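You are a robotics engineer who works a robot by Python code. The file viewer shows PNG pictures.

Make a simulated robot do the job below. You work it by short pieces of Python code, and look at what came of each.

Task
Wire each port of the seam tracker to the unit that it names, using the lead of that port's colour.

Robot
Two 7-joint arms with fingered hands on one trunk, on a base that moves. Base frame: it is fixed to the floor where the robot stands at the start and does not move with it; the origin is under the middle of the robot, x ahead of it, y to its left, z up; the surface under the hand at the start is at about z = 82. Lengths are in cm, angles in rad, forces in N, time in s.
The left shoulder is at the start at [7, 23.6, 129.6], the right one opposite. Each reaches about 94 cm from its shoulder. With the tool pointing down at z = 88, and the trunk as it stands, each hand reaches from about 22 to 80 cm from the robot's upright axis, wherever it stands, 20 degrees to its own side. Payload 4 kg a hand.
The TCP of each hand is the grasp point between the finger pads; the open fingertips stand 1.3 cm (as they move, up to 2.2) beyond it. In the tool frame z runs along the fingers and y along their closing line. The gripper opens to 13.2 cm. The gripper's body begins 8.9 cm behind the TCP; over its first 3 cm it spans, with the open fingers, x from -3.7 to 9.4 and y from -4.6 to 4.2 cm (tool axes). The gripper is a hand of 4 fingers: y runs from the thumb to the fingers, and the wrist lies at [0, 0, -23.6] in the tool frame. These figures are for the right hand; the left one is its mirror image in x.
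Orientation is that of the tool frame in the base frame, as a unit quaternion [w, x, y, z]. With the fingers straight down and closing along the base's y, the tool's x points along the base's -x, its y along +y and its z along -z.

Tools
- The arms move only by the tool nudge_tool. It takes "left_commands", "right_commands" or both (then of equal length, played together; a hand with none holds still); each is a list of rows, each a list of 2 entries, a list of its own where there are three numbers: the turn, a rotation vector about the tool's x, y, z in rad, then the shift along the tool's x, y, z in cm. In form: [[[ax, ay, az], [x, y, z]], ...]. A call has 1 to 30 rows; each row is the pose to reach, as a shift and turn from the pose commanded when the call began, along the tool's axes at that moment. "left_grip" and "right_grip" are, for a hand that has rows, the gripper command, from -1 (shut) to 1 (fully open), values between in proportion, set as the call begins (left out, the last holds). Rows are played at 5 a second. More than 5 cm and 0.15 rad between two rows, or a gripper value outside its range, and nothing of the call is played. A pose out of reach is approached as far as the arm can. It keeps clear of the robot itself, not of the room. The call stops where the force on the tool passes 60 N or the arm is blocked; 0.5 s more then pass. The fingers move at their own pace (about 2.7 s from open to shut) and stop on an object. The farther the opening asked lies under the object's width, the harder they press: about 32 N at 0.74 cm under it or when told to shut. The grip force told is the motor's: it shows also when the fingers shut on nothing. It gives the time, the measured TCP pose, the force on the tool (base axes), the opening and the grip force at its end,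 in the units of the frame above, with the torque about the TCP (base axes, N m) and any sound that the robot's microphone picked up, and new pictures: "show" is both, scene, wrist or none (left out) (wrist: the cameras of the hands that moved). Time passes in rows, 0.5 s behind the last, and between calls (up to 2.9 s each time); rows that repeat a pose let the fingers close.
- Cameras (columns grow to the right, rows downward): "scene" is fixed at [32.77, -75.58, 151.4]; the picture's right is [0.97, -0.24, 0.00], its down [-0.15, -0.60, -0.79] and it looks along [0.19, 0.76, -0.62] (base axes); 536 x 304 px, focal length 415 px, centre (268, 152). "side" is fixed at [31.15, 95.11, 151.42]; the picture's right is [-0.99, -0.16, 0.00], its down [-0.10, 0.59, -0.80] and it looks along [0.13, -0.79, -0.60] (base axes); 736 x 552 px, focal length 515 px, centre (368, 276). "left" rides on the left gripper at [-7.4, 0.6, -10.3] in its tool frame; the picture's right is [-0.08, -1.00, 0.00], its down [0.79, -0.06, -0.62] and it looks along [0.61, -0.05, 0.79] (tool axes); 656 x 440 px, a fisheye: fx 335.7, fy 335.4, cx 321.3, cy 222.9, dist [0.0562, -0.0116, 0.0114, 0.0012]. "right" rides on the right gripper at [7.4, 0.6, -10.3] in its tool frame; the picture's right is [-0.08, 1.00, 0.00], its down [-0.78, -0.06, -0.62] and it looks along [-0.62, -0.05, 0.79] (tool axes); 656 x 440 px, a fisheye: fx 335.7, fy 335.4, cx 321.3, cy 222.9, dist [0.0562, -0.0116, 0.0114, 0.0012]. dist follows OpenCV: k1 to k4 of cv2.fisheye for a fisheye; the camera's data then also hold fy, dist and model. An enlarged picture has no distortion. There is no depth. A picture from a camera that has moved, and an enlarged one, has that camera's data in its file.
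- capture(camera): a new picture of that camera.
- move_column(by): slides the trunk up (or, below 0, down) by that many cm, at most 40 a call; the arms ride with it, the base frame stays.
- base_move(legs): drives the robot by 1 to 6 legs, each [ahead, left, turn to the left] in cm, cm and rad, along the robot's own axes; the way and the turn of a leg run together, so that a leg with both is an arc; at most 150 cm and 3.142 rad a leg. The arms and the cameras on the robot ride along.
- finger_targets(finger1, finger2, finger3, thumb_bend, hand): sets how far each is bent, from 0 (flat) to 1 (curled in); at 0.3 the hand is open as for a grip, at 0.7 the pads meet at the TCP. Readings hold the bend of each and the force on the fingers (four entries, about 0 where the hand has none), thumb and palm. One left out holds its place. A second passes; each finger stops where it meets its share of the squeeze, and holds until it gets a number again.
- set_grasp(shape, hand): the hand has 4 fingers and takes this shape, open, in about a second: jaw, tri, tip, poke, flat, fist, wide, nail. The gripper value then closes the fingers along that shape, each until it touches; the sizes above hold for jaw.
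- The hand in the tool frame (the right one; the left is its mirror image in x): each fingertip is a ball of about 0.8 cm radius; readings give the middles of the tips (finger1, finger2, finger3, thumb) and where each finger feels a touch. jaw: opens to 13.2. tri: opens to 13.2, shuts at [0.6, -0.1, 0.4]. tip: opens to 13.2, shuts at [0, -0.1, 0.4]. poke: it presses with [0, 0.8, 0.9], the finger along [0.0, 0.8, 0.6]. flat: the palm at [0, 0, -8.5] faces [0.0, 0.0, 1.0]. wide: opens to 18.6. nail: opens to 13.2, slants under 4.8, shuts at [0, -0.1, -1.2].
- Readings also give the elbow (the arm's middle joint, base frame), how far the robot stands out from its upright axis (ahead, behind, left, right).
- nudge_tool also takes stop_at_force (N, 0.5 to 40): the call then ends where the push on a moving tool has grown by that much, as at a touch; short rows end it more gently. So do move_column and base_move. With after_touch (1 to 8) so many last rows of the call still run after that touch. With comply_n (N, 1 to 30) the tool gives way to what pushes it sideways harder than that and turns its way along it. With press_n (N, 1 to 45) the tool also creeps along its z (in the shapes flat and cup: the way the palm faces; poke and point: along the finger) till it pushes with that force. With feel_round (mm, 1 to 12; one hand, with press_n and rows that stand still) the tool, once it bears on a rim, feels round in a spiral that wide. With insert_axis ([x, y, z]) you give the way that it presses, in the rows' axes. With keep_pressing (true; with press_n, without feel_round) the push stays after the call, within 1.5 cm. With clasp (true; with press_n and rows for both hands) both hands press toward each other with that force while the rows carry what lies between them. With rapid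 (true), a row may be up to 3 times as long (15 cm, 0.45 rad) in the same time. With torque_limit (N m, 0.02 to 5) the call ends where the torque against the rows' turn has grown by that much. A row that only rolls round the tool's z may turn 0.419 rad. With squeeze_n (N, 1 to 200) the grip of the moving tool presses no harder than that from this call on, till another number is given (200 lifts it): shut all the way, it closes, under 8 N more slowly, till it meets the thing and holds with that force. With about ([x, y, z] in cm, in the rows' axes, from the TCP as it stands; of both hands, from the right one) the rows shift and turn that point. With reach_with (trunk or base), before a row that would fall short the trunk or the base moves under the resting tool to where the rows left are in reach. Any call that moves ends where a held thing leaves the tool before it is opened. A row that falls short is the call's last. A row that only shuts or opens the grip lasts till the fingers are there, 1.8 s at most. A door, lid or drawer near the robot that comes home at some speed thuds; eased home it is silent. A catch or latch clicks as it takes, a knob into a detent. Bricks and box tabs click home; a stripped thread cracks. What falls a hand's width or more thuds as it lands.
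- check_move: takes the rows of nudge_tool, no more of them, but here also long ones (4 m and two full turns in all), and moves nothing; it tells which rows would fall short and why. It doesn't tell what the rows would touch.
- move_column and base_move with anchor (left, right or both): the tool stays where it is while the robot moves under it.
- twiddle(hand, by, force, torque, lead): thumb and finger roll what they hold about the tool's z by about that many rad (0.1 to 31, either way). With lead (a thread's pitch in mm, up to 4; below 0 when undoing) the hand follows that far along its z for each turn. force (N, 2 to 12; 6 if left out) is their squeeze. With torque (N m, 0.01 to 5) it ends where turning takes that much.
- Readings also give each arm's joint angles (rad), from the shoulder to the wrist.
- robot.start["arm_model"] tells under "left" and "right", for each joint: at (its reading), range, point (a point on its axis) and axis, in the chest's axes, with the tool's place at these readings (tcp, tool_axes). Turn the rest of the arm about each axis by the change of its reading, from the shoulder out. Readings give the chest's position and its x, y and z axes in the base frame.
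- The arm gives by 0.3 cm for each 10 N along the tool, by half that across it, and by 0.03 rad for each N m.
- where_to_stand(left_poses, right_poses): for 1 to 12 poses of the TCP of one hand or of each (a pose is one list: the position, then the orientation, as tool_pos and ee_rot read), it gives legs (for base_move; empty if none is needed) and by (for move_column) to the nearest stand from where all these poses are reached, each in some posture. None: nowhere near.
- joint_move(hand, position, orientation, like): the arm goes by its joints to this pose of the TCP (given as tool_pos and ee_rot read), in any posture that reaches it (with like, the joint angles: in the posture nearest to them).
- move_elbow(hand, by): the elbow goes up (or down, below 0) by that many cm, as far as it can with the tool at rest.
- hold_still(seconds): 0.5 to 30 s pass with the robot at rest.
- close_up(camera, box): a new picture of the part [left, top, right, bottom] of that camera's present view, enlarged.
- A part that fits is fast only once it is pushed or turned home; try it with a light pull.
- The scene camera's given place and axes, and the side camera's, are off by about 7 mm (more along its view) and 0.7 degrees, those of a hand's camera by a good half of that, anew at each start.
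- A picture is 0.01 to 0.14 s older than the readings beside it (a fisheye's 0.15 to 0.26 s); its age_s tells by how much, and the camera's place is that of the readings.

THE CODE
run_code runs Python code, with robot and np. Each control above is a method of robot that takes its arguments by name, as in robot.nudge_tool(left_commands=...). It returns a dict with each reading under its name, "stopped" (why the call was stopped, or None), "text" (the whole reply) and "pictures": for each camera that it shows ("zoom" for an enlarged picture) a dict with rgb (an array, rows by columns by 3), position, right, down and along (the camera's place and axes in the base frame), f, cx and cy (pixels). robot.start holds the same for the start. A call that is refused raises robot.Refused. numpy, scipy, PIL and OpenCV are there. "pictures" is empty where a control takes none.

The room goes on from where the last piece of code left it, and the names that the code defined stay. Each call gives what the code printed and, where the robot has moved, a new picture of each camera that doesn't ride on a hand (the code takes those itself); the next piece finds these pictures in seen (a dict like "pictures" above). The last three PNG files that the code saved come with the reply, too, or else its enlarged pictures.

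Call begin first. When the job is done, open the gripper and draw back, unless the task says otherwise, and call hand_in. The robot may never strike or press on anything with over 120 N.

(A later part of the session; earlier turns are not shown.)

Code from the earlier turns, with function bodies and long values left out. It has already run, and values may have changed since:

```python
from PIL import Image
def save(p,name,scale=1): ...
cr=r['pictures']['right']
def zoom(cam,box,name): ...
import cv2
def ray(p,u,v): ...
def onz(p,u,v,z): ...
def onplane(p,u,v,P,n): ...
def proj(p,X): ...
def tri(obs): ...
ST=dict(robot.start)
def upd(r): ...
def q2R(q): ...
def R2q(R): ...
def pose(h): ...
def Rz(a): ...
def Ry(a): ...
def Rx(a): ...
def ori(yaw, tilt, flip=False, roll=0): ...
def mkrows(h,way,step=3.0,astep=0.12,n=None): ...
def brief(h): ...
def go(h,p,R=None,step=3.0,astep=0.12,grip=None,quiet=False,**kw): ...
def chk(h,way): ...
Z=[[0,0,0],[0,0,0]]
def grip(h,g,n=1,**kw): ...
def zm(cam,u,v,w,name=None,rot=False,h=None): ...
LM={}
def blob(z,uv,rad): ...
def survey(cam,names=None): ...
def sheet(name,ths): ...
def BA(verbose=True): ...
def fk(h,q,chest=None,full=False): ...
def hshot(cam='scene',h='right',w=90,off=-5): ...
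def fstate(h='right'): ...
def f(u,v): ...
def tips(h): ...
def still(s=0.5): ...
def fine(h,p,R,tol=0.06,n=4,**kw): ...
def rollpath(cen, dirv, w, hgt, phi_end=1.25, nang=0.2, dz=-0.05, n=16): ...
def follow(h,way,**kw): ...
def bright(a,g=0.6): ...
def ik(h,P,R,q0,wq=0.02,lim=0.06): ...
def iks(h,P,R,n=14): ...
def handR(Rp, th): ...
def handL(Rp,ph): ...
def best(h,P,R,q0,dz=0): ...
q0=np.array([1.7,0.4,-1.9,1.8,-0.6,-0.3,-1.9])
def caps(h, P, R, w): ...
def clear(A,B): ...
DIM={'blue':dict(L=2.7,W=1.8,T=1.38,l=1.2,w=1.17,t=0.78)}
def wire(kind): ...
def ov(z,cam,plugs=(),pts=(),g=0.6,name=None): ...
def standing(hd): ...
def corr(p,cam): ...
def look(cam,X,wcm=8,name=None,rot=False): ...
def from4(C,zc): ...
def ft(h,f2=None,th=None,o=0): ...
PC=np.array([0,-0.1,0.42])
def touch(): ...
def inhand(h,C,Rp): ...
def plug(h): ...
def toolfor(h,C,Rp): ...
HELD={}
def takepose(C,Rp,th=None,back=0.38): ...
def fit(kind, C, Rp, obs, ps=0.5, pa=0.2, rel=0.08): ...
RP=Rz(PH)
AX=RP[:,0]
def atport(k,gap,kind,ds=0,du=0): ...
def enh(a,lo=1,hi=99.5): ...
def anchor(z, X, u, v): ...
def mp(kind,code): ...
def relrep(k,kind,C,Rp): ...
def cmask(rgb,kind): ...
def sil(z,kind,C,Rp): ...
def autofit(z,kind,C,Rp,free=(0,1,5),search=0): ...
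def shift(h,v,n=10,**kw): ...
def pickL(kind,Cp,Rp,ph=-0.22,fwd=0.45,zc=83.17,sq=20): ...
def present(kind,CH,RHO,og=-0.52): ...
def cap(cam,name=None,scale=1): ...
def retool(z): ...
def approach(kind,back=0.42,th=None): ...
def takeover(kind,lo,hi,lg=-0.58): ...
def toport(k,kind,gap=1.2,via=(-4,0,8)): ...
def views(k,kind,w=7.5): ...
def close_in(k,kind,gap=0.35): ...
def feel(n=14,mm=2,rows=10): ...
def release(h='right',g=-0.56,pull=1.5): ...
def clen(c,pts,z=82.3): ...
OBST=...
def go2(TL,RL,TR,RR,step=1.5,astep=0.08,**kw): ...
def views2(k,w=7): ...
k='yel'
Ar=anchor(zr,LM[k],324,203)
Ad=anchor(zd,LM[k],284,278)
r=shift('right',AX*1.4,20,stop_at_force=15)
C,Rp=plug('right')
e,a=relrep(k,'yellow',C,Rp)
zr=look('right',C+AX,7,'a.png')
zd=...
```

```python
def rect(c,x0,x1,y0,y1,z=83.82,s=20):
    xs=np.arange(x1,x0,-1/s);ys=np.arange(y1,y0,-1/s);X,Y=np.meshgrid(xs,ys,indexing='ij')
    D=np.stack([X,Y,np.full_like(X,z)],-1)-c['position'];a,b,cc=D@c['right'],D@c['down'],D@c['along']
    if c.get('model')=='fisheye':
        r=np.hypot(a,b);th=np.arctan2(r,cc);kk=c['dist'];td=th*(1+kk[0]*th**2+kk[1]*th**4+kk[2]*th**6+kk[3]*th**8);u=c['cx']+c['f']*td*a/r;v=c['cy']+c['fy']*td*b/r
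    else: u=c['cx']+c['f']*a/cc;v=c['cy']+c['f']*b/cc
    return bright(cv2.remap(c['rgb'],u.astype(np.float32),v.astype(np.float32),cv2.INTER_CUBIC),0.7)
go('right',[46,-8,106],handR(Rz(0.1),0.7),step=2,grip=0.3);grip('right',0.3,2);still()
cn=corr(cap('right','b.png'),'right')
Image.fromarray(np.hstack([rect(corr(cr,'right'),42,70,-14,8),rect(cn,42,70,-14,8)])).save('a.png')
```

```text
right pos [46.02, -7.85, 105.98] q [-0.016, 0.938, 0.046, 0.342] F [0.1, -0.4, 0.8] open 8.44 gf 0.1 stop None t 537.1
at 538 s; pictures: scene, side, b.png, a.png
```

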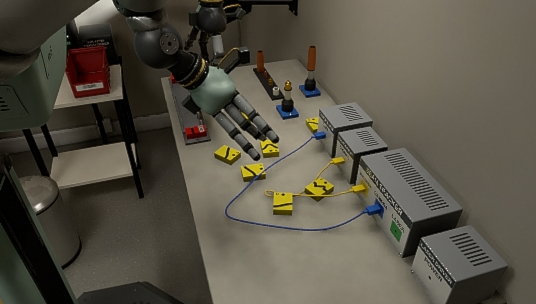

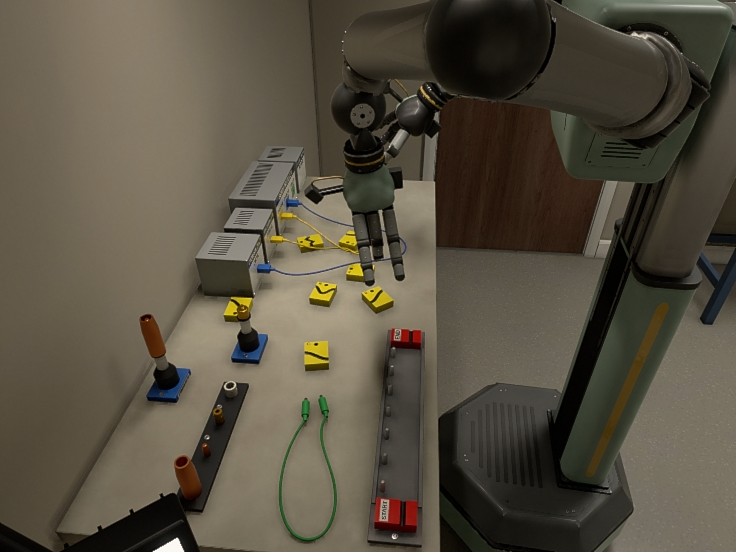

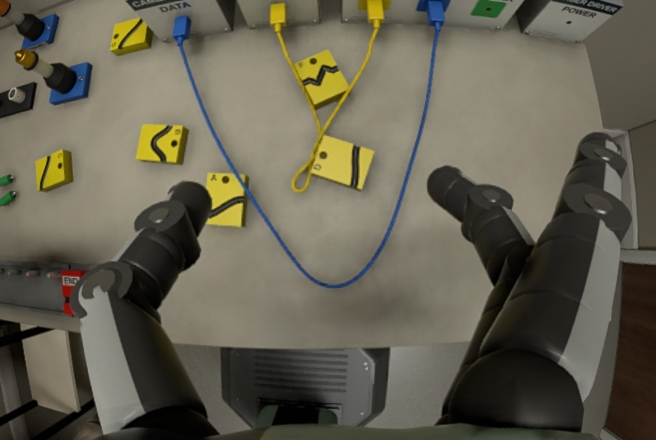

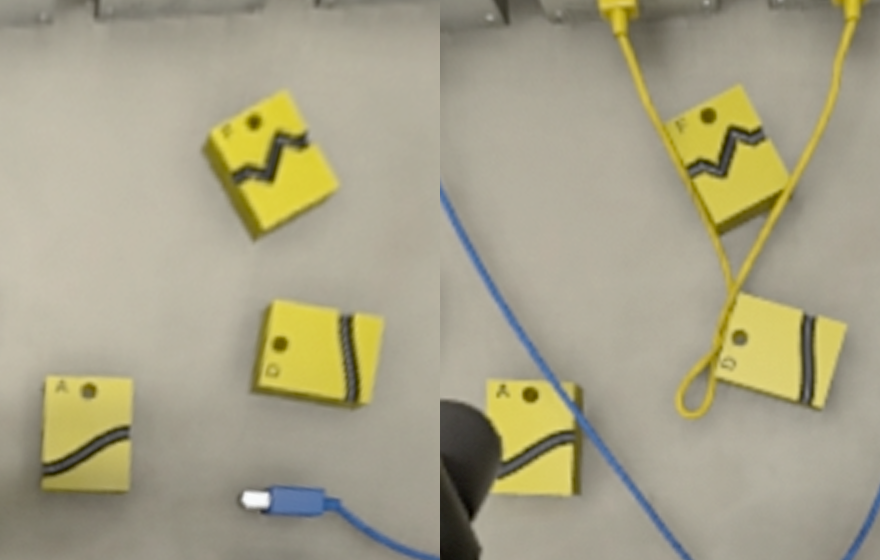

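```python
go('right',[50,-20,106],handR(Rz(0.3),0.6),step=2,grip=-0.55)
go('left',[48.5,40,100],ori(1.57,0),step=2,grip=-0.45);go('left',[48.5,41,90],ori(1.57,0),step=1.5);still();print(ST['left_joint angles'])
zg=look('left',[49,42,82.7],9);ov(zg,'left',name='a.png')
zd=look('side',[49,42,82.7],8);ov(zd,'side',name='b.png')
for hdg in (0.064,):
  for roll in (0,0.3,-0.3):
    print(roll,best('right',[69.5,-37.5,86.7],handR(Rz(hdg)@Rx(roll),0.7),q0))
```

```text
right pos [50.05, -20.1, 105.99] q [-0.047, 0.944, 0.143, 0.293] F [-0.1, -0.3, -0.4] open 3.07 gf 0.1 stop None t 540.1
left pos [48.45, 40.07, 100.08] q [0.001, -0.706, 0.708, -0.002] F [-0.2, 0.1, 0.0] open 3.77 gf 0.0 stop None t 543.0
left pos [48.71, 41.03, 89.96] q [0.001, 0.707, -0.707, -0.001] F [-0.7, 0.2, -0.1] open 3.77 gf 0.0 stop None t 544.9
[1.803, 1.086, -2.187, 1.745, -1.145, 0.035, -0.935]
0 (0.0, 0.23, array([ 1.47,  0.96, -2.07,  1.5 , -0.34, -0.32, -2.78]), array([ 29., -51., 127.]))
0.3 (0.0, 0.3, array([ 1.38,  1.02, -1.99,  1.39, -0.23,  0.  , -2.7 ]), array([ 27., -52., 125.]))
-0.3 (0.0, 0.22, array([ 1.52,  0.84, -2.16,  1.54, -0.45, -0.61, -2.78]), array([ 32., -48., 127.]))
at 545 s; pictures: scene, side, a.png, b.png
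```

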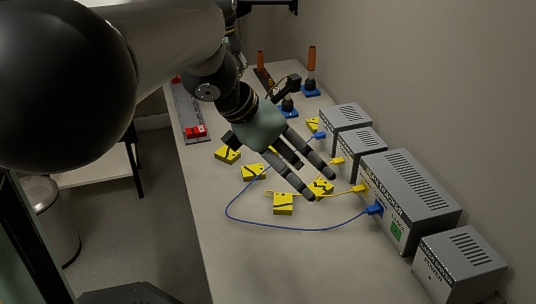

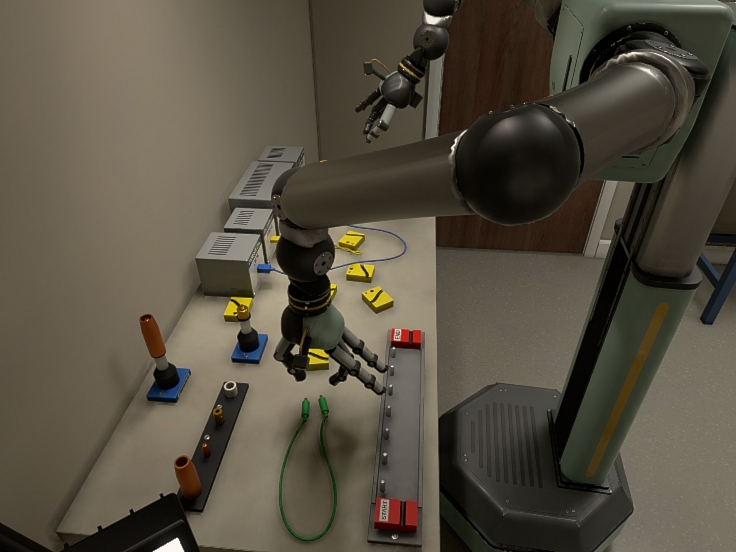

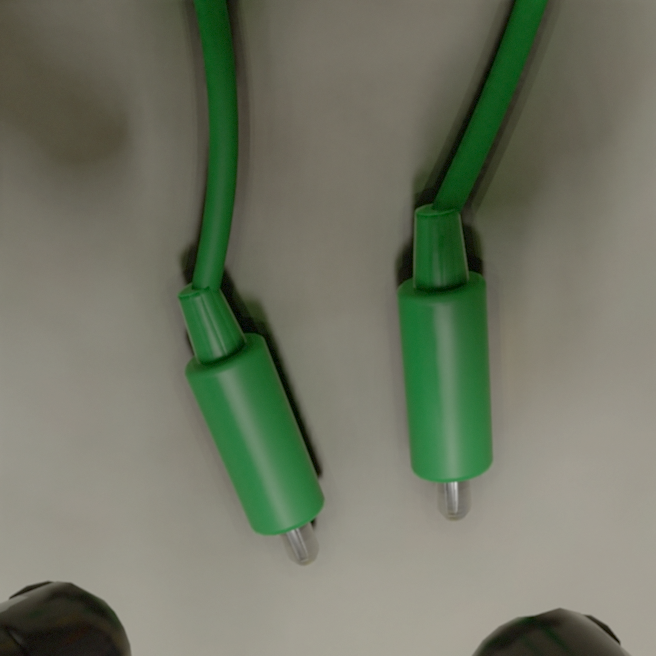

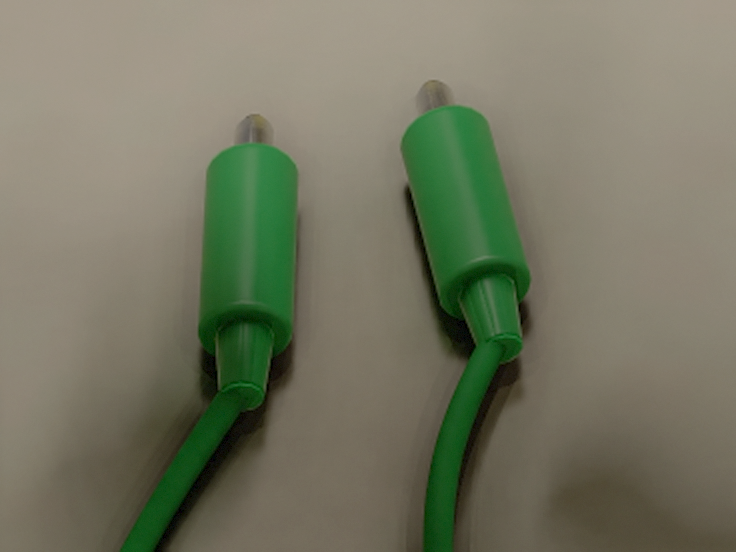

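```python
print([onz(zg,*uv,82.65).round(2) for uv in [(398,293),(486,281),(411,465),(493,462),(438,490),(470,490),(454,519)]])
DIM['green']=dict(L=2.6,W=1.22,T=1.22,l=0.95,w=0.5,t=0.5,round=True,ch=0.15)
G={}
for n,uv,hd in [('G1',(446,375),-1.6),('G2',(255,430),-1.25)]:
    C0=onz(zg,*uv,82.64); G[n]=autofit(zg,'green',C0,standing(hd))
ov(zg,'left',[('green',*G['G1']),('green',*G['G2'])],name='a.png');ov(zd,'side',[('green',*G['G1']),('green',*G['G2'])],name='b.png');
```

```text
[array([50.01, 42.99, 82.65]), array([51.24, 43.26, 82.65]), array([50.58, 40.38, 82.65]), array([51.86, 40.54, 82.65]), array([51.07, 40.  , 82.65]), array([51.58, 40.04, 82.65]), array([51.42, 39.52, 82.65])]
autofit [50.902 41.838 82.64 ] heading -1.351 score 0.97
autofit [48.115 40.678 82.64 ] heading -1.138 score 0.99
at 545 s; pictures: a.png, b.png
```

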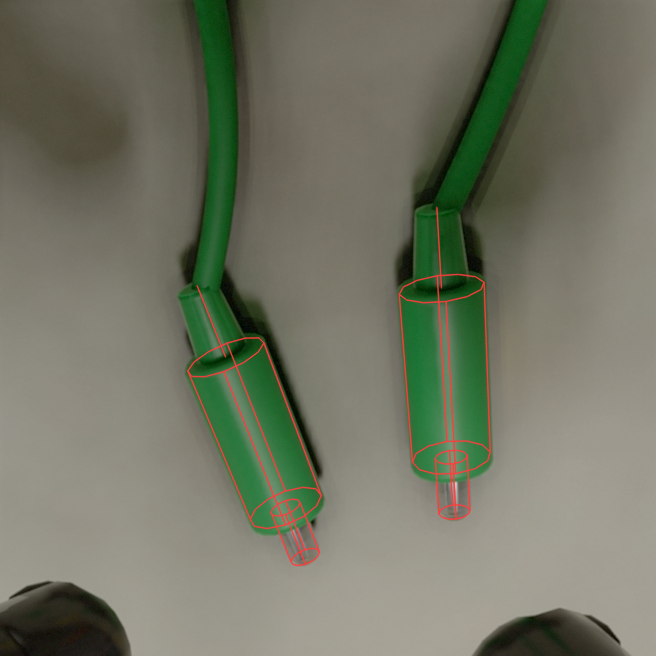

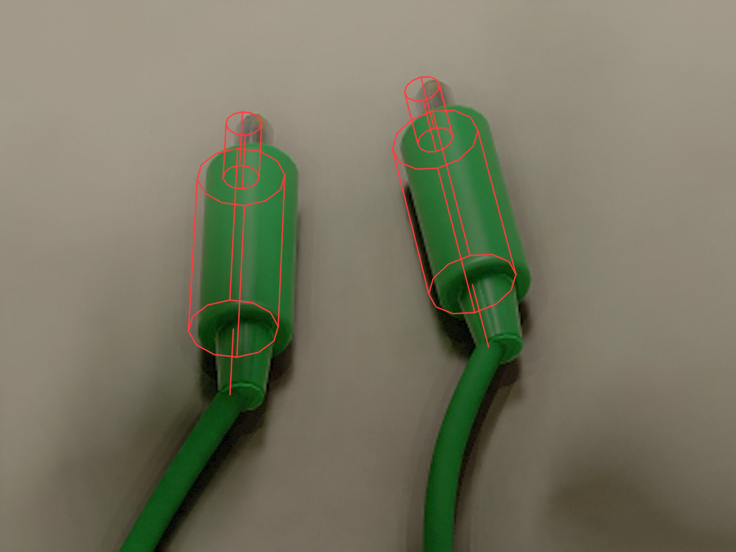

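```python
DIM['green'].update(W=1.28,T=1.28,L=2.65,l=0.9)
grip('left',-0.94,3);fstate('left');ft('left');fstate('left')
C1,R1=G['G1'];C1=C1+[-0.08,0,0];a1=R1[:,0];lf=np.array([-a1[1],a1[0],0]);h1=np.arctan2(a1[1],a1[0])
P0=C1+a1*0.5-lf*1.38;P0[2]=83.1+0.45;R0=ori(h1+np.pi/2,0);piv=C1-a1*2.0
way=[]
for t in np.linspace(0.08,1.15,20):
    p=piv+Rz(t)@(P0-piv);p[2]=P0[2];way.append((p,Rz(t)@R0))
print([clear(caps('left',p,R,0.4),OBST)[0] for p,R in [(P0,R0)]+way[4::5]])
go('left',P0+[0,0,5],R0,step=1.5);go('left',P0+[0,0,1.6],R0,step=1);fine('left',P0+[0,0,1.5],R0,tol=0.1,n=2)
go('left',P0,R0,step=0.2,stop_at_force=4);touch()
zd=look('side',[50,42,83],10);ov(zd,'side',name='a.png')
follow('left',way,stop_at_force=6)
shift('left',[0,0,6],6);still()
zd=look('side',[50,42,83],12);ov(zd,'side',name='b.png');cap('left','c.png');
```

```text
tip open 0.38 gf 0.0 tips [[-2.25, 10.02, -1.05], [-0.02, 0.99, 0.48], [2.3, 10.24, -1.25], [0.01, -1.23, 0.34]] bend [0.03, 0.69, 0.01, 0.68] ff [0.0, 0.0, 0.0, 0.1, 0.0, 0.0]
fingers open 10.38 gf 0.1 tips [[-2.25, 10.44, -1.36], [-0.02, 0.99, 0.48], [2.29, 10.32, -1.3], [0.01, -1.23, 0.34]] bend [0.0, 0.69, 0.0, 0.68] ff [0.0, 0.1, 0.0, 0.0, 0.0, 0.0]
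[(5.69, 'cam', 'brass'), (5.3, 'cam', 'brass'), (4.8, 'cam', 'brass'), (4.2, 't2', 'white'), (2.7, 't2', 'white')]
left pos [49.52, 40.98, 88.48] q [-0.001, -0.109, 0.994, 0.002] F [-0.3, 0.0, 0.0] open 10.38 gf 0.1 stop None t 551.9
left pos [49.68, 41.11, 85.01] q [0.002, -0.112, 0.994, 0.0] F [0.5, -0.7, 0.1] open 10.38 gf 0.0 stop None t 553.1
left pos [49.52, 41.22, 84.99] q [-0.002, -0.107, 0.994, 0.002] F [0.2, 0.4, -1.0] open 10.38 gf 0.1 stop None t 554.2
left pos [49.56, 40.86, 83.45] q [-0.002, -0.11, 0.994, -0.002] F [-0.7, 0.0, -1.4] open 10.38 gf 0.0 stop None t 556.2
[]
left pos [52.39, 41.97, 83.73] q [0.0, -0.632, 0.775, -0.004] F [-0.2, -0.4, -0.6] open 10.38 gf 0.0 stop None t 560.7
left pos [52.63, 42.08, 89.91] q [0.001, -0.632, 0.775, -0.004] F [0.6, 0.0, 0.3] open 10.38 gf 0.1 stop None t 562.3
at 563 s; pictures: scene, side, a.png, b.png, c.png
```

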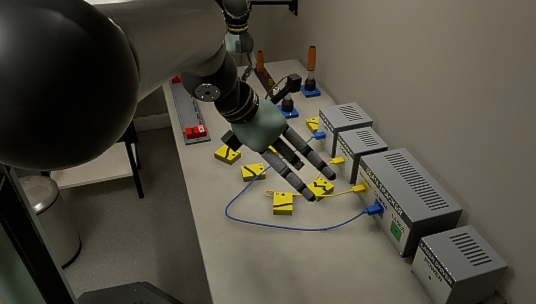

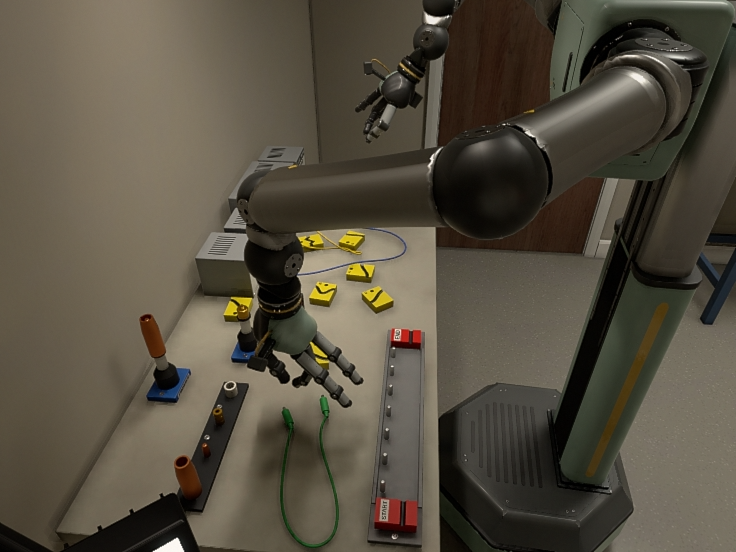

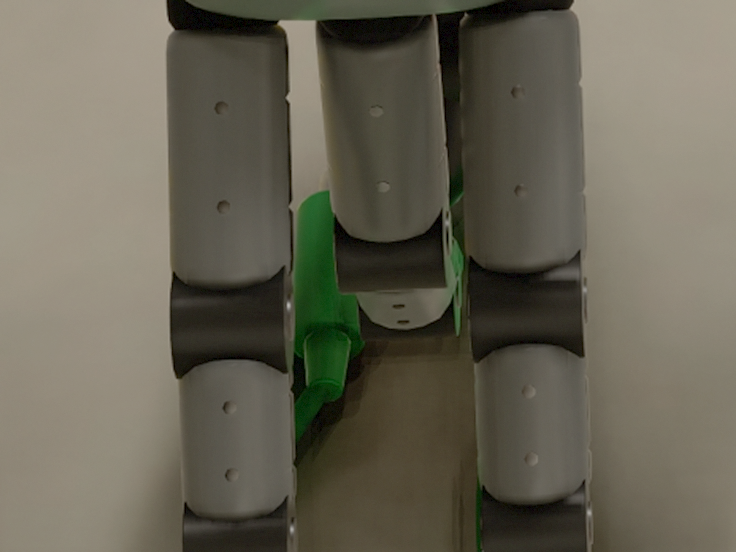

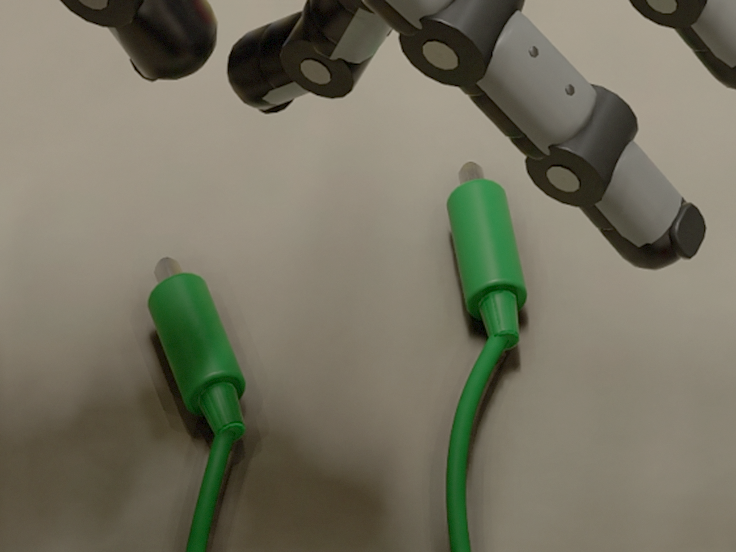

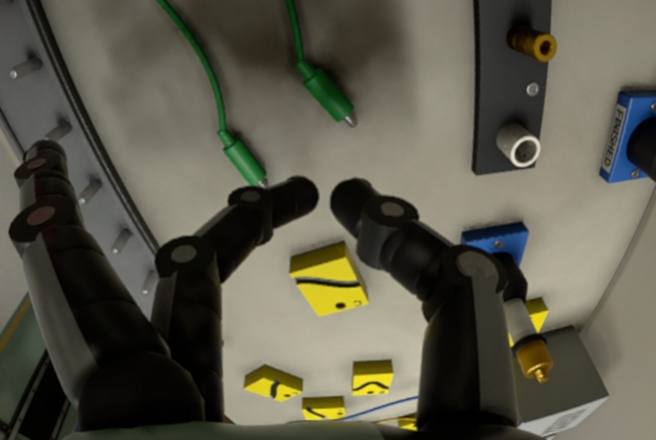

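```python
Cp,Rp=G['G2'];hd=np.arctan2(Rp[1,0],Rp[0,0])
RL=handL(Rp,-0.15);T=Cp+Rp[:,0]*0.5+[0,0,0.45]-RL@PC
q=np.array(ST['left_joint angles']);q[6]=2.6;print(best('left',T,RL,q),clear(caps('left',T,RL,2.4),OBST))
go('left',[48,41,100],ori(1.6,0),step=2,grip=-0.62)
go('left',[48,41,100],ori(3.4,0),astep=0.14);go('left',[48,41,100],ori(hd,0),astep=0.14);print(ST['left_joint angles'])
print(chk('left',[(T+[0,0,4],RL),(T,RL)]))
go('left',T+[0,0,3.5],RL,step=1.5);still();print(ST['left_joint angles']);fstate('left')
zl=look('left',Cp,7);Cp,Rp=autofit(zl,'green',Cp,Rp,search=0.8);ov(zl,'left',[('green',Cp,Rp)],name='a.png')
zd=look('side',[52,42,85],24,'b.png')
```

```text
(0.0, 0.24, array([ 1.47,  0.94, -1.96,  1.58, -1.23, -0.14,  2.65]), array([ 30.,  50., 128.])) [(0.33, 'o', 'white'), (3.66, 'o', 'brass'), (3.67, 'o', 'white')]
left pos [48.02, 40.93, 99.76] q [-0.001, 0.716, -0.698, -0.001] F [0.0, 0.3, -0.3] open 2.4 gf 0.0 stop None t 564.6
left pos [47.93, 40.95, 100.06] q [0.0, 0.991, 0.133, -0.004] F [-0.8, 0.4, -0.9] open 2.4 gf 0.0 stop None t 567.6
left pos [47.9, 41.01, 100.1] q [0.001, 0.538, 0.843, 0.001] F [0.3, -0.4, 0.3] open 2.4 gf 0.0 stop None t 570.7
[2.019, 1.143, -2.124, 1.847, -1.382, 0.131, 2.669]
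every row is in reach
left fingertips at the last pose, as now bent (base frame): [[59.0, 42.2, 84.3], [50.4, 41.1, 83.0], [57.1, 46.4, 85.0], [46.6, 39.3, 83.0]]
left pos [48.67, 40.35, 86.99] q [-0.064, 0.538, 0.839, 0.041] F [-0.2, -0.4, 0.9] open 2.4 gf 0.0 stop None t 573.0
[1.7, 0.935, -2.166, 1.681, -1.213, -0.038, 2.731]
tip open 2.4 gf 0.0 tips [[-2.31, 10.36, -1.2], [0.03, 1.97, 0.55], [2.31, 10.32, -1.17], [0.01, -2.21, 0.4]] bend [0.01, 0.63, 0.01, 0.63] ff [0.1, 0.1, 0.1, 0.1, 0.1, 0.0]
autofit [48.031 40.755 82.64 ] heading -1.182 score 0.97
at 574 s; pictures: scene, side, a.png, b.png
```

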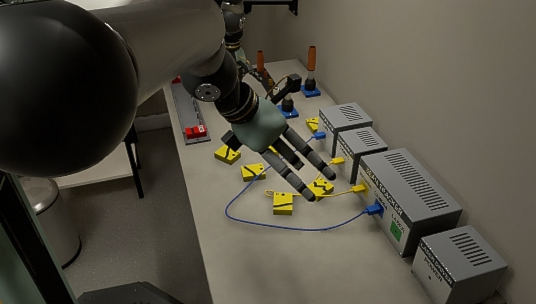

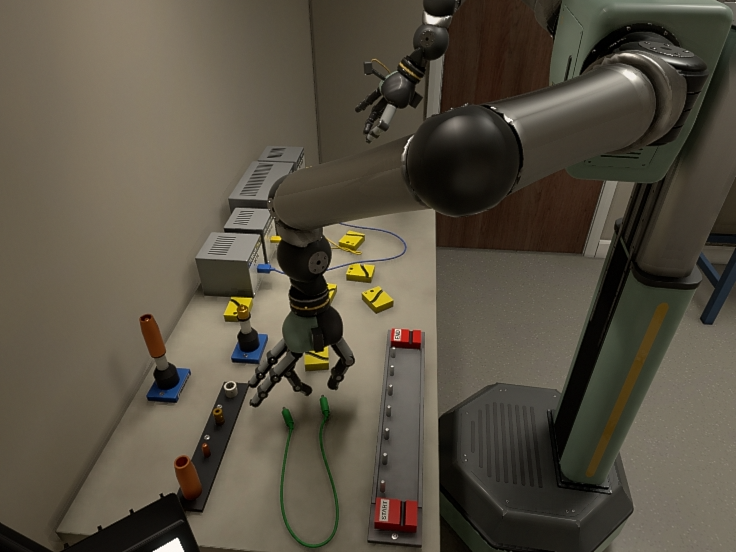

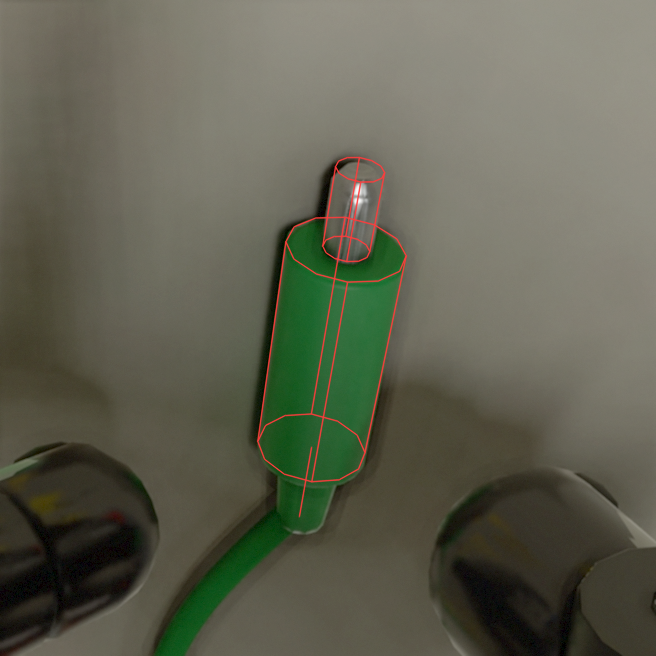

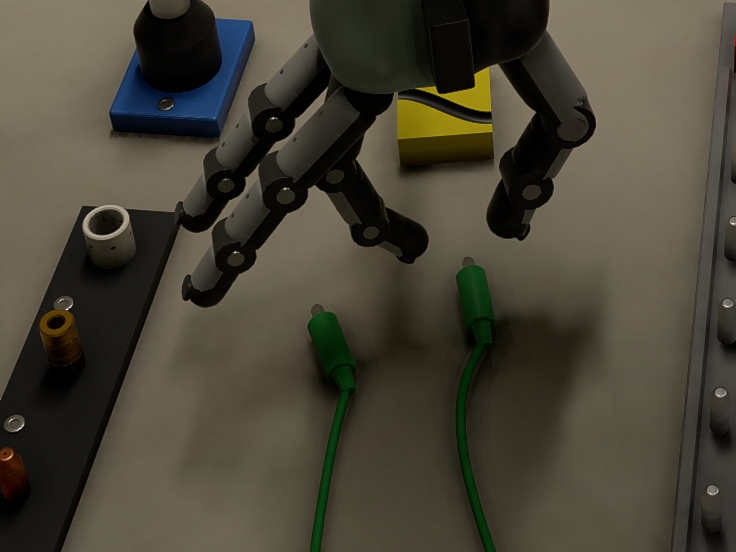

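```python
wb=onz(zd,112,251,82.5);wt=onplane(zd,106,222,wb,np.array([wb[0]-zd['position'][0],wb[1]-zd['position'][1],0]));print(wb,wt)
OBST[3]=('white',wb,wt,1.05)
RL=handL(Rp,-0.13);T=Cp+Rp[:,0]*0.5;T[2]=83.03;T=T-RL@PC
cl_=clear(caps('left',T,RL,2.4),OBST);print(cl_);assert cl_[0][0]>0.3
zl=pickL('green',Cp,Rp,ph=-0.13,fwd=0.5,zc=83.03,sq=16)
```

```text
[64.171 40.44  82.5  ] [64.133 40.416 84.368]
[(3.35, 'o', 'white'), (3.65, 'o', 'brass'), (5.59, 'o', 'brass')]
left pos [48.34, 40.25, 83.49] q [-0.054, 0.557, 0.828, 0.034] F [0.0, -0.2, 1.5] open 2.57 gf 0.0 stop None t 577.4
tip open 0.88 gf 2.8 tips [[-2.31, 10.36, -1.2], [-0.03, 1.26, 0.52], [2.31, 10.32, -1.17], [0.0, -1.53, 0.49]] bend [0.01, 0.68, 0.01, 0.66] ff [0.0, 2.0, 0.0, 0.0, 3.5, 0.0]
left pos [48.37, 40.33, 84.89] q [-0.054, 0.557, 0.828, 0.034] F [0.3, 0.2, -0.2] open 0.01 gf 6.4 stop stopped in row 4 (left hand): the held thing left the tool; the commanded pose is now the measured one t 579.5
fingers open 10.08 gf 0.0 tips [[-2.33, 10.37, -1.39], [0.02, 0.43, 0.53], [2.34, 10.56, -1.37], [-0.07, -0.91, 0.28]] bend [0.0, 0.71, 0.0, 0.7] ff [0.1, 0.1, 0.0, 0.1, 0.1, 0.0]
[]
at 581 s; pictures: scene, side, a.png
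```

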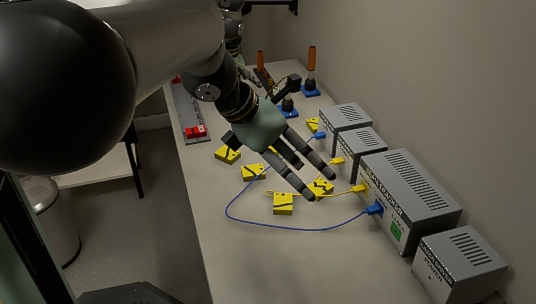

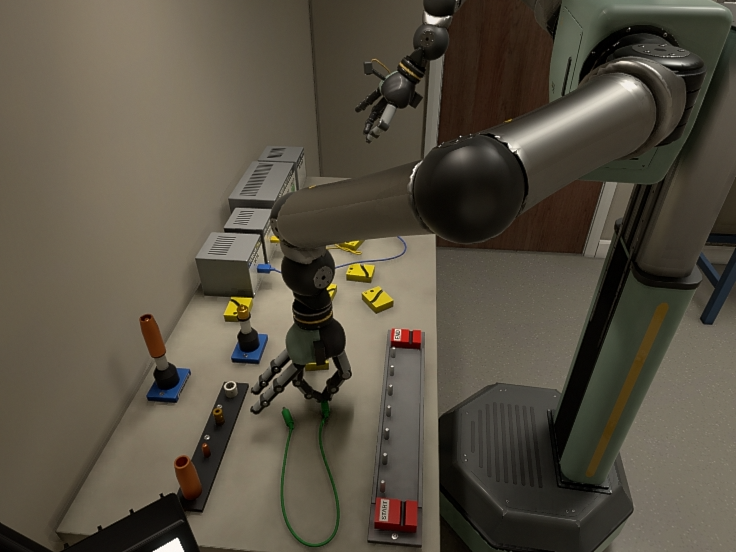

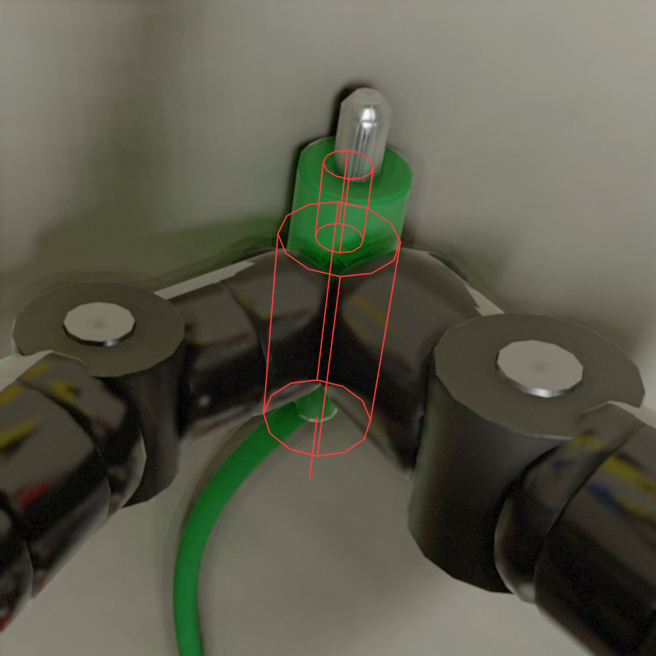

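```python
R0=handL(Rp,0);go('left',Cp+[0,0,7],R0,step=1.2)
upd(robot.set_grasp(shape='nail',hand='left'));grip('left',-0.65,3,squeeze_n=200);fstate('left')
go('left',Cp+Rp[:,0]*0.5+[0,0,2.5],R0,step=1.0);still()
zl=look('left',Cp,7);Cp,Rp=autofit(zl,'green',Cp,Rp,search=0.8);ov(zl,'left',[('green',Cp,Rp)],name='a.png');print(tips('left'))
zd=look('side',Cp+[3,1,3],14,'b.png')
```

```text
left pos [48.04, 40.85, 89.66] q [0.0, 0.558, 0.83, 0.001] F [-1.0, -0.4, 0.2] open 10.08 gf 0.1 stop None t 582.2
nail open 2.27 gf 0.1 tips [[-2.4, 9.8, -0.8], [-0.03, 1.99, -1.24], [2.25, 9.75, -0.87], [-0.02, -2.15, -1.24]] bend [0.04, 0.68, 0.04, 0.53] ff [0.0, 0.0, 0.0, 0.1, 0.1, 0.1]
left pos [48.32, 40.33, 85.08] q [-0.001, 0.558, 0.83, 0.001] F [0.1, 0.2, -0.3] open 2.27 gf 0.1 stop None t 587.9
autofit [47.907 40.82  82.64 ] heading -1.222 score 0.98
[[58.664 42.1   86.289]
 [50.155 41.04  86.351]
 [56.363 46.131 85.932]
 [46.317 39.487 86.349]]
at 588 s; pictures: scene, side, a.png, b.png
```

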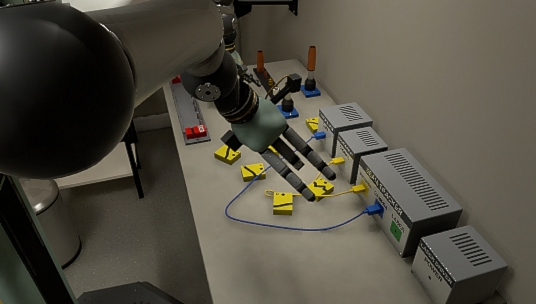

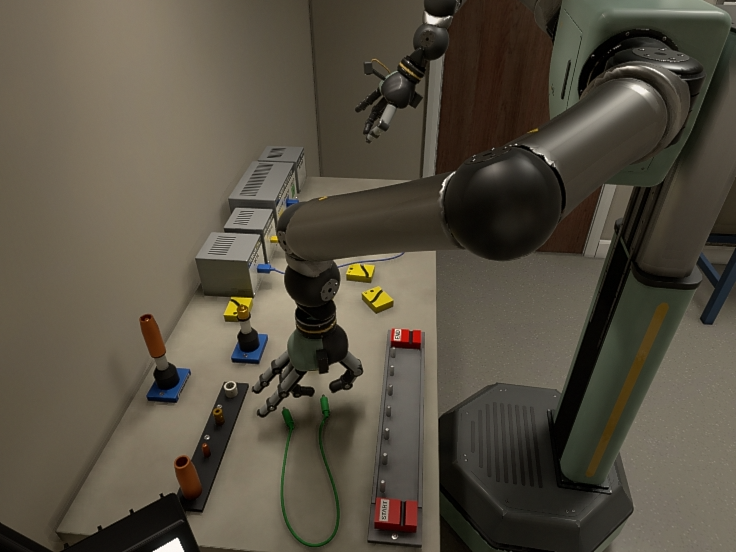

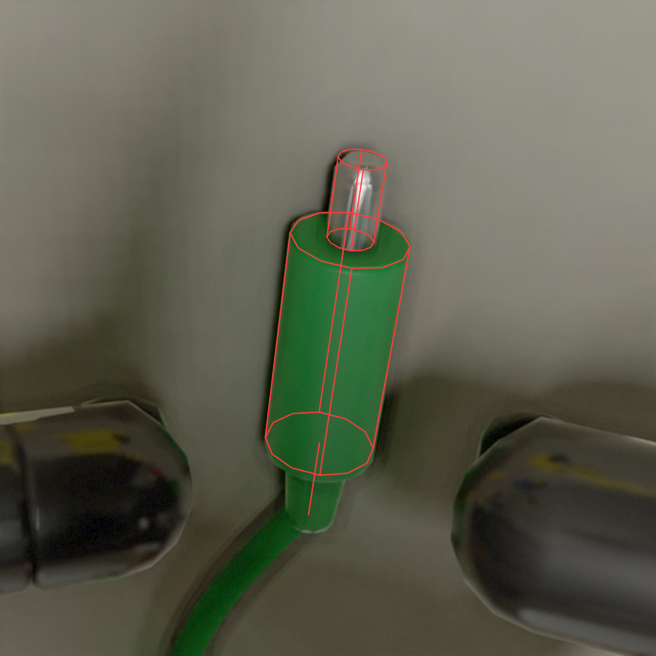

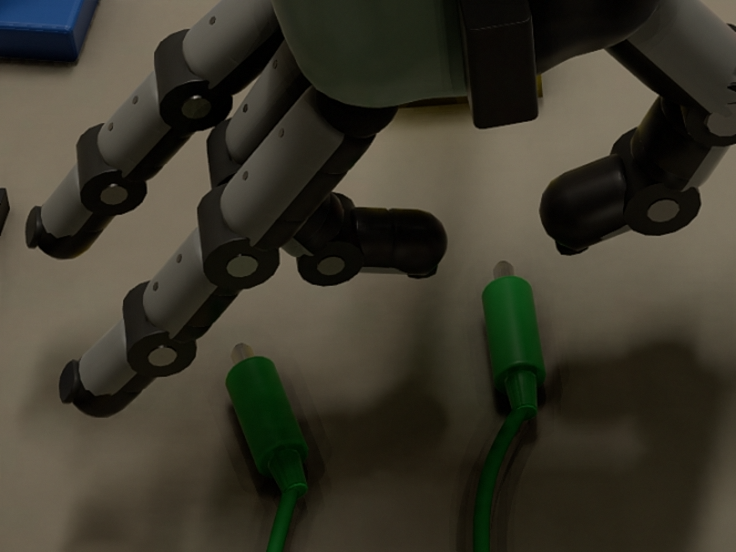

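```python
def pickNail(kind,Cp,Rp,fwd=0.45):
    R0=handL(Rp,0); t=np.array(ST['left_fingertips']); pc=(t[1]+t[3])/2; T=Cp+Rp[:,0]*fwd; T[2]=82.92+0.45; T=T-R0@pc
    go('left',T+[0,0,1.2],R0,step=0.8,quiet=True); fine('left',T+[0,0,1.2],R0,tol=0.12,n=2); go('left',T,R0,step=0.25,stop_at_force=5)
    upd(robot.nudge_tool(left_commands=[Z]*10,press_n=3)); brief('left'); fstate('left'); touch()
    upd(robot.nudge_tool(left_commands=[Z]*12,press_n=3,left_grip=-1,squeeze_n=5)); brief('left'); fstate('left'); touch()
    tt=tips('left'); mid=(tt[1]+tt[3])/2; Cq=Cp+Rp[:,2]*((mid-Cp)@Rp[:,2]); HELD['left']=inhand('left',Cq,Rp)
    shift('left',[0,0,3.2],4); still(); fstate('left'); touch()
    C,R=plug('left'); z=look('left',C,7); ov(z,'left',[(kind,C,R)],name='a.png'); return z
zl=pickNail('green',Cp,Rp)
C,R=plug('left');zd=look('side',C,8);ov(zd,'side',[('green',C,R)],name='b.png');
```

```text
left pos [48.08, 40.62, 83.15] q [0.0, 0.571, 0.821, 0.0] F [0.3, -0.7, 0.7] open 2.27 gf 0.1 stop None t 591.4
left pos [47.96, 40.34, 82.23] q [-0.001, 0.572, 0.82, 0.001] F [0.4, 0.0, -0.7] open 2.27 gf 0.0 stop None t 592.9
left pos [48.26, 40.37, 81.68] q [0.0, 0.576, 0.817, 0.001] F [-0.5, -0.4, 2.5] open 2.31 gf 0.0 stop None t 595.0
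nail open 2.31 gf 0.0 tips [[-2.26, 10.27, -1.18], [-0.01, 1.85, -1.1], [2.25, 10.07, -1.14], [0.04, -2.2, -1.34]] bend [0.01, 0.69, 0.02, 0.52] ff [0.0, 1.0, 0.2, 0.0, 0.9, 0.0]
['left_touch: [-, [-0.06, 1.69, -0.35], -, [0.0, -2.05, -0.3]]']
left pos [48.33, 40.26, 81.81] q [0.004, 0.575, 0.818, 0.005] F [1.9, 1.2, 3.8] open 0.81 gf 5.1 stop None t 597.6
nail open 0.81 gf 5.1 tips [[-2.36, 9.55, -0.51], [0.04, 1.04, -1.08], [2.33, 9.45, -0.61], [0.05, -1.42, -1.32]] bend [0.08, 0.73, 0.08, 0.56] ff [2.8, 3.8, 1.7, 0.0, 3.8, 0.0]
['left_touch: [[-2.3, 9.57, 0.15], [-0.02, 0.48, -1.02], [2.3, 9.48, 0.1], [0.04, -0.85, -1.06]]']
left pos [48.14, 40.33, 84.94] q [-0.001, 0.576, 0.817, -0.001] F [0.0, 0.5, -0.1] open 0.81 gf 5.3 stop None t 598.8
nail open 0.81 gf 5.3 tips [[-2.25, 9.02, -0.13], [0.04, 1.04, -1.08], [2.32, 9.26, -0.36], [0.05, -1.42, -1.32]] bend [0.13, 0.73, 0.12, 0.56] ff [0.0, 3.7, 0.1, 0.1, 3.8, 0.1]
['left_touch: [-, [-0.03, 0.55, -1.0], -, [0.03, -0.77, -1.15]]']
at 599 s; pictures: scene, side, a.png, b.png
```

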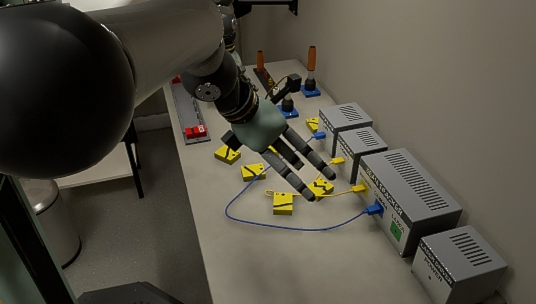

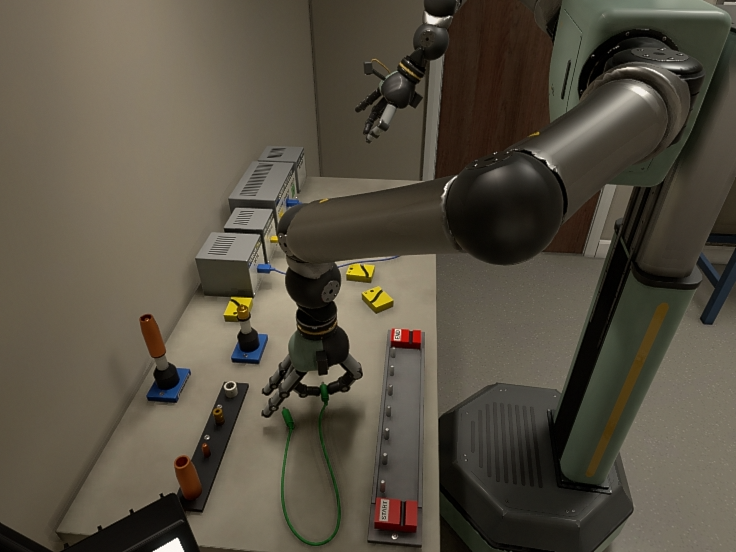

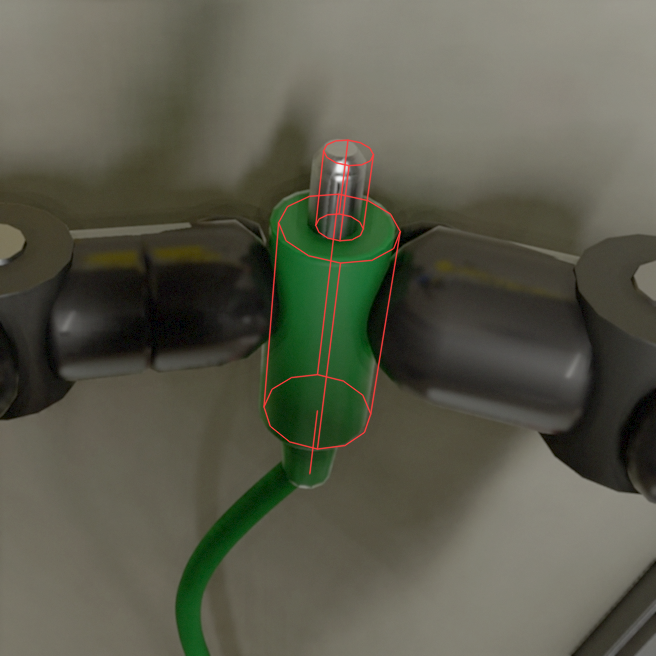

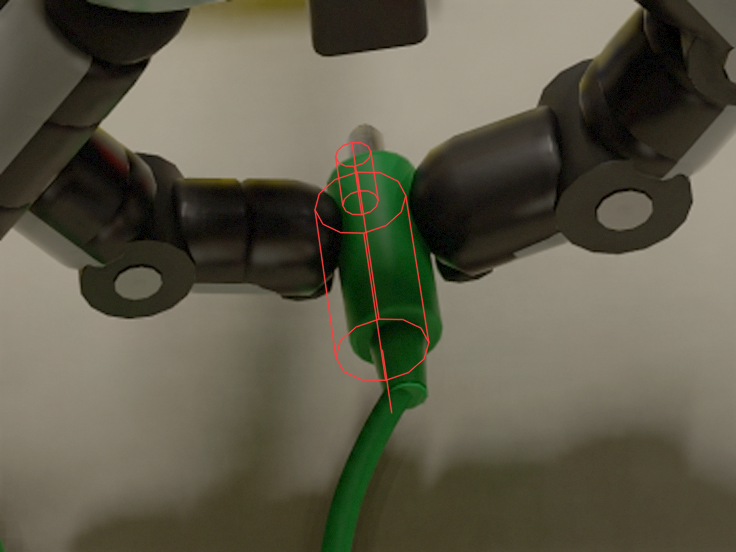

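```python
grip('left',-1,3,squeeze_n=14);fstate('left');ft('left');still(1);fstate('left');touch()
C,R=plug('left');zl=look('left',C,7);ov(zl,'left',[('green',C,R)],name='a.png')
print(ST['trunk travel left (down, up)'],ST['chest position'])
q=np.array(ST['left_joint angles'])
for dz in (0,15):
    for P in ([48,48,134],[46,46,134]):
        print(dz,P,best('left',P,handL(Rp,0),q,dz),best('left',P,handL(standing(1.3),0),q0,dz))
```

```text
nail open 0.69 gf 14.0 tips [[-2.36, 8.69, 0.04], [0.02, 1.05, -1.1], [2.31, 8.47, 0.08], [0.06, -1.39, -1.27]] bend [0.16, 0.74, 0.19, 0.89] ff [0.0, 11.6, 0.1, 0.0, 11.9, 0.0]
fingers open 9.72 gf 12.2 tips [[-2.24, 9.57, -0.63], [0.02, 1.05, -1.1], [2.35, 9.49, -0.59], [0.06, -1.39, -1.27]] bend [0.08, 0.74, 0.08, 0.9] ff [0.0, 12.2, 0.0, 0.1, 12.5, 0.1]
['left_touch: [-, [-0.01, 0.49, -1.07], -, [0.0, -0.7, -1.11]]']
[-77.8, 16.2] [0.35, 0.07, 129.86]
0 [48, 48, 134] (10.02, 0.0, array([ 2.83,  0.81, -2.57,  1.57, -1.47,  0.65,  2.37]), array([ 17.,  47., 153.])) (10.02, 0.0, array([ 2.83,  0.81, -2.57,  1.57, -1.47,  0.65, -1.39]), array([ 17.,  47., 153.]))
0 [46, 46, 134] (9.74, 0.0, array([ 2.89,  0.8 , -2.57,  1.68, -1.47,  0.69,  2.46]), array([ 16.,  47., 154.])) (9.74, 0.0, array([ 2.89,  0.8 , -2.57,  1.68, -1.47,  0.69, -1.3 ]), array([ 16.,  47., 154.]))
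15 [48, 48, 134] (3.2, 0.0, array([ 2.64,  0.96, -2.57,  1.63, -1.47,  0.51,  2.34]), array([ 20.,  51., 162.])) (3.2, 0.0, array([ 2.64,  0.96, -2.57,  1.63, -1.47,  0.51, -1.42]), array([ 20.,  51., 162.]))
15 [46, 46, 134] (3.39, 0.0, array([ 2.69,  0.97, -2.57,  1.75, -1.47,  0.52,  2.44]), array([ 19.,  51., 163.])) (3.39, 0.0, array([ 2.69,  0.97, -2.57,  1.75, -1.47,  0.52, -1.32]), array([ 19.,  51., 163.]))
at 602 s; pictures: scene, side, a.png
```

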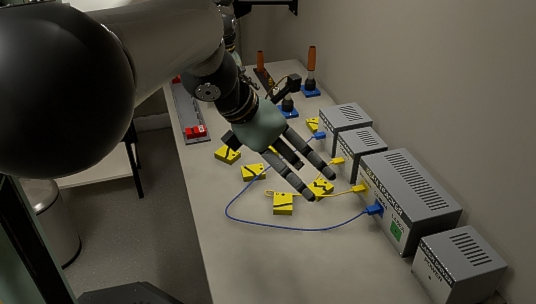

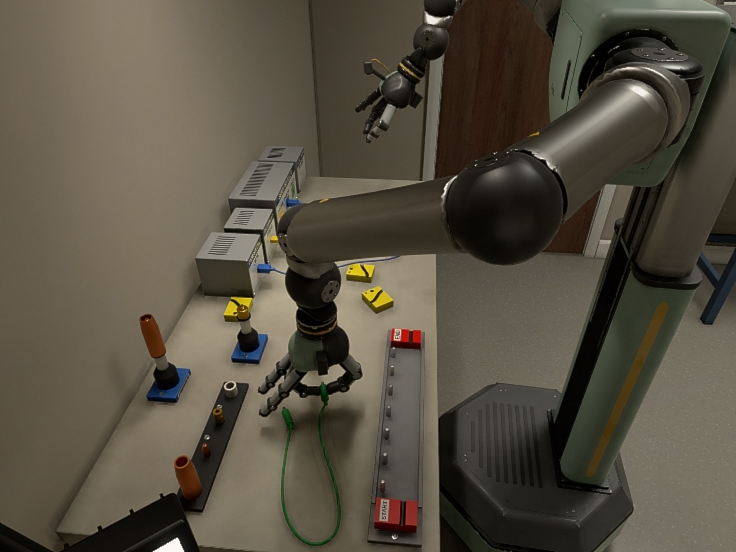

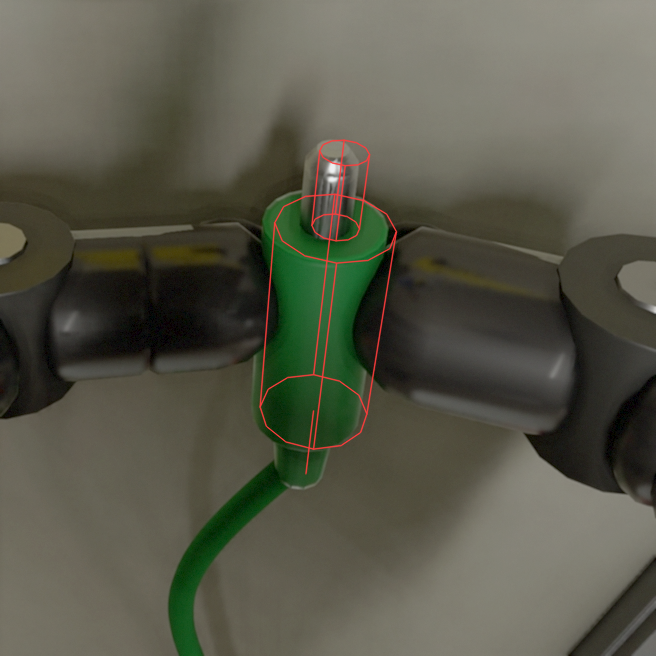

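```python
def lean(a,hdg=0.55): return Rz(hdg)@Ry(-a)@Rz(-hdg)
for a in (0.4,0.6):
    print(a,best('left',[48,47,135],lean(a)@handL(Rp,0),q,15),best('left',[48,47,135],lean(a)@handL(standing(1.2),0),q0,15))
Rh=lean(0.55)@handL(Rp,0)
print(chk('left',[([48,46,98],lean(0.2)@handL(Rp,0)),([48,47,120],Rh)]))
go('left',[48,46,98],lean(0.2)@handL(Rp,0),step=1.0)
go('left',[48,47,108],Rh,step=1.0)
upd(robot.move_column(by=15));brief('left');still();fstate('left');print(ST['left_joint angles'])
zd=look('side',[50,47,90],34,'b.png')
```

```text
0.4 (1.23, 0.0, array([ 2.87,  1.12, -2.57,  2.01, -1.47,  0.14,  2.59]), array([ 14.,  54., 160.])) (1.23, 0.0, array([ 2.87,  1.12, -2.57,  2.01, -1.47,  0.14, -1.27]), array([ 14.,  54., 160.]))
0.6 (0.0, 0.27, array([ 0.08,  2.2 ,  0.11,  2.24, -1.14,  0.01,  2.73]), array([  9.,  51., 166.])) (1.67, 0.0, array([ 2.91,  1.19, -2.57,  2.18, -1.47, -0.08, -1.16]), array([ 13.,  55., 159.]))
left hand would fall short: row 2 (row 2: joint 3, 5 at its end (1 is at the shoulder); short by 6.7 cm and 0.105 rad; another posture of the arm reaches the last pose; with reach_with the robot looks for a place from which the rows are in reach)
left fingertips at the last pose, as now bent (base frame): [[56.2, 47.1, 125.2], [48.1, 46.8, 121.4], [54.4, 51.3, 125.6], [46.1, 46.1, 120.4]]
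left pos [47.96, 46.01, 98.11] q [0.041, 0.57, 0.815, 0.096] F [0.0, 1.4, 0.0] open 9.72 gf 12.3 stop None t 605.8
left pos [47.99, 46.97, 107.83] q [0.109, 0.551, 0.789, 0.247] F [-1.2, 0.2, -0.6] open 9.72 gf 12.5 stop None t 608.3
left pos [48.17, 46.85, 122.91] q [0.108, 0.552, 0.789, 0.247] F [-0.2, 0.4, -1.3] open 9.72 gf 12.7 stop None t 610.7
fingers open 9.72 gf 12.0 tips [[-2.24, 9.57, -0.63], [0.02, 1.05, -1.1], [2.35, 9.49, -0.59], [0.06, -1.39, -1.27]] bend [0.08, 0.74, 0.08, 0.9] ff [0.1, 12.0, 0.0, 0.0, 12.2, 0.0]
[2.475, 1.421, -2.33, 2.238, -1.466, -0.351, 2.676]
at 612 s; pictures: scene, side, b.png
```

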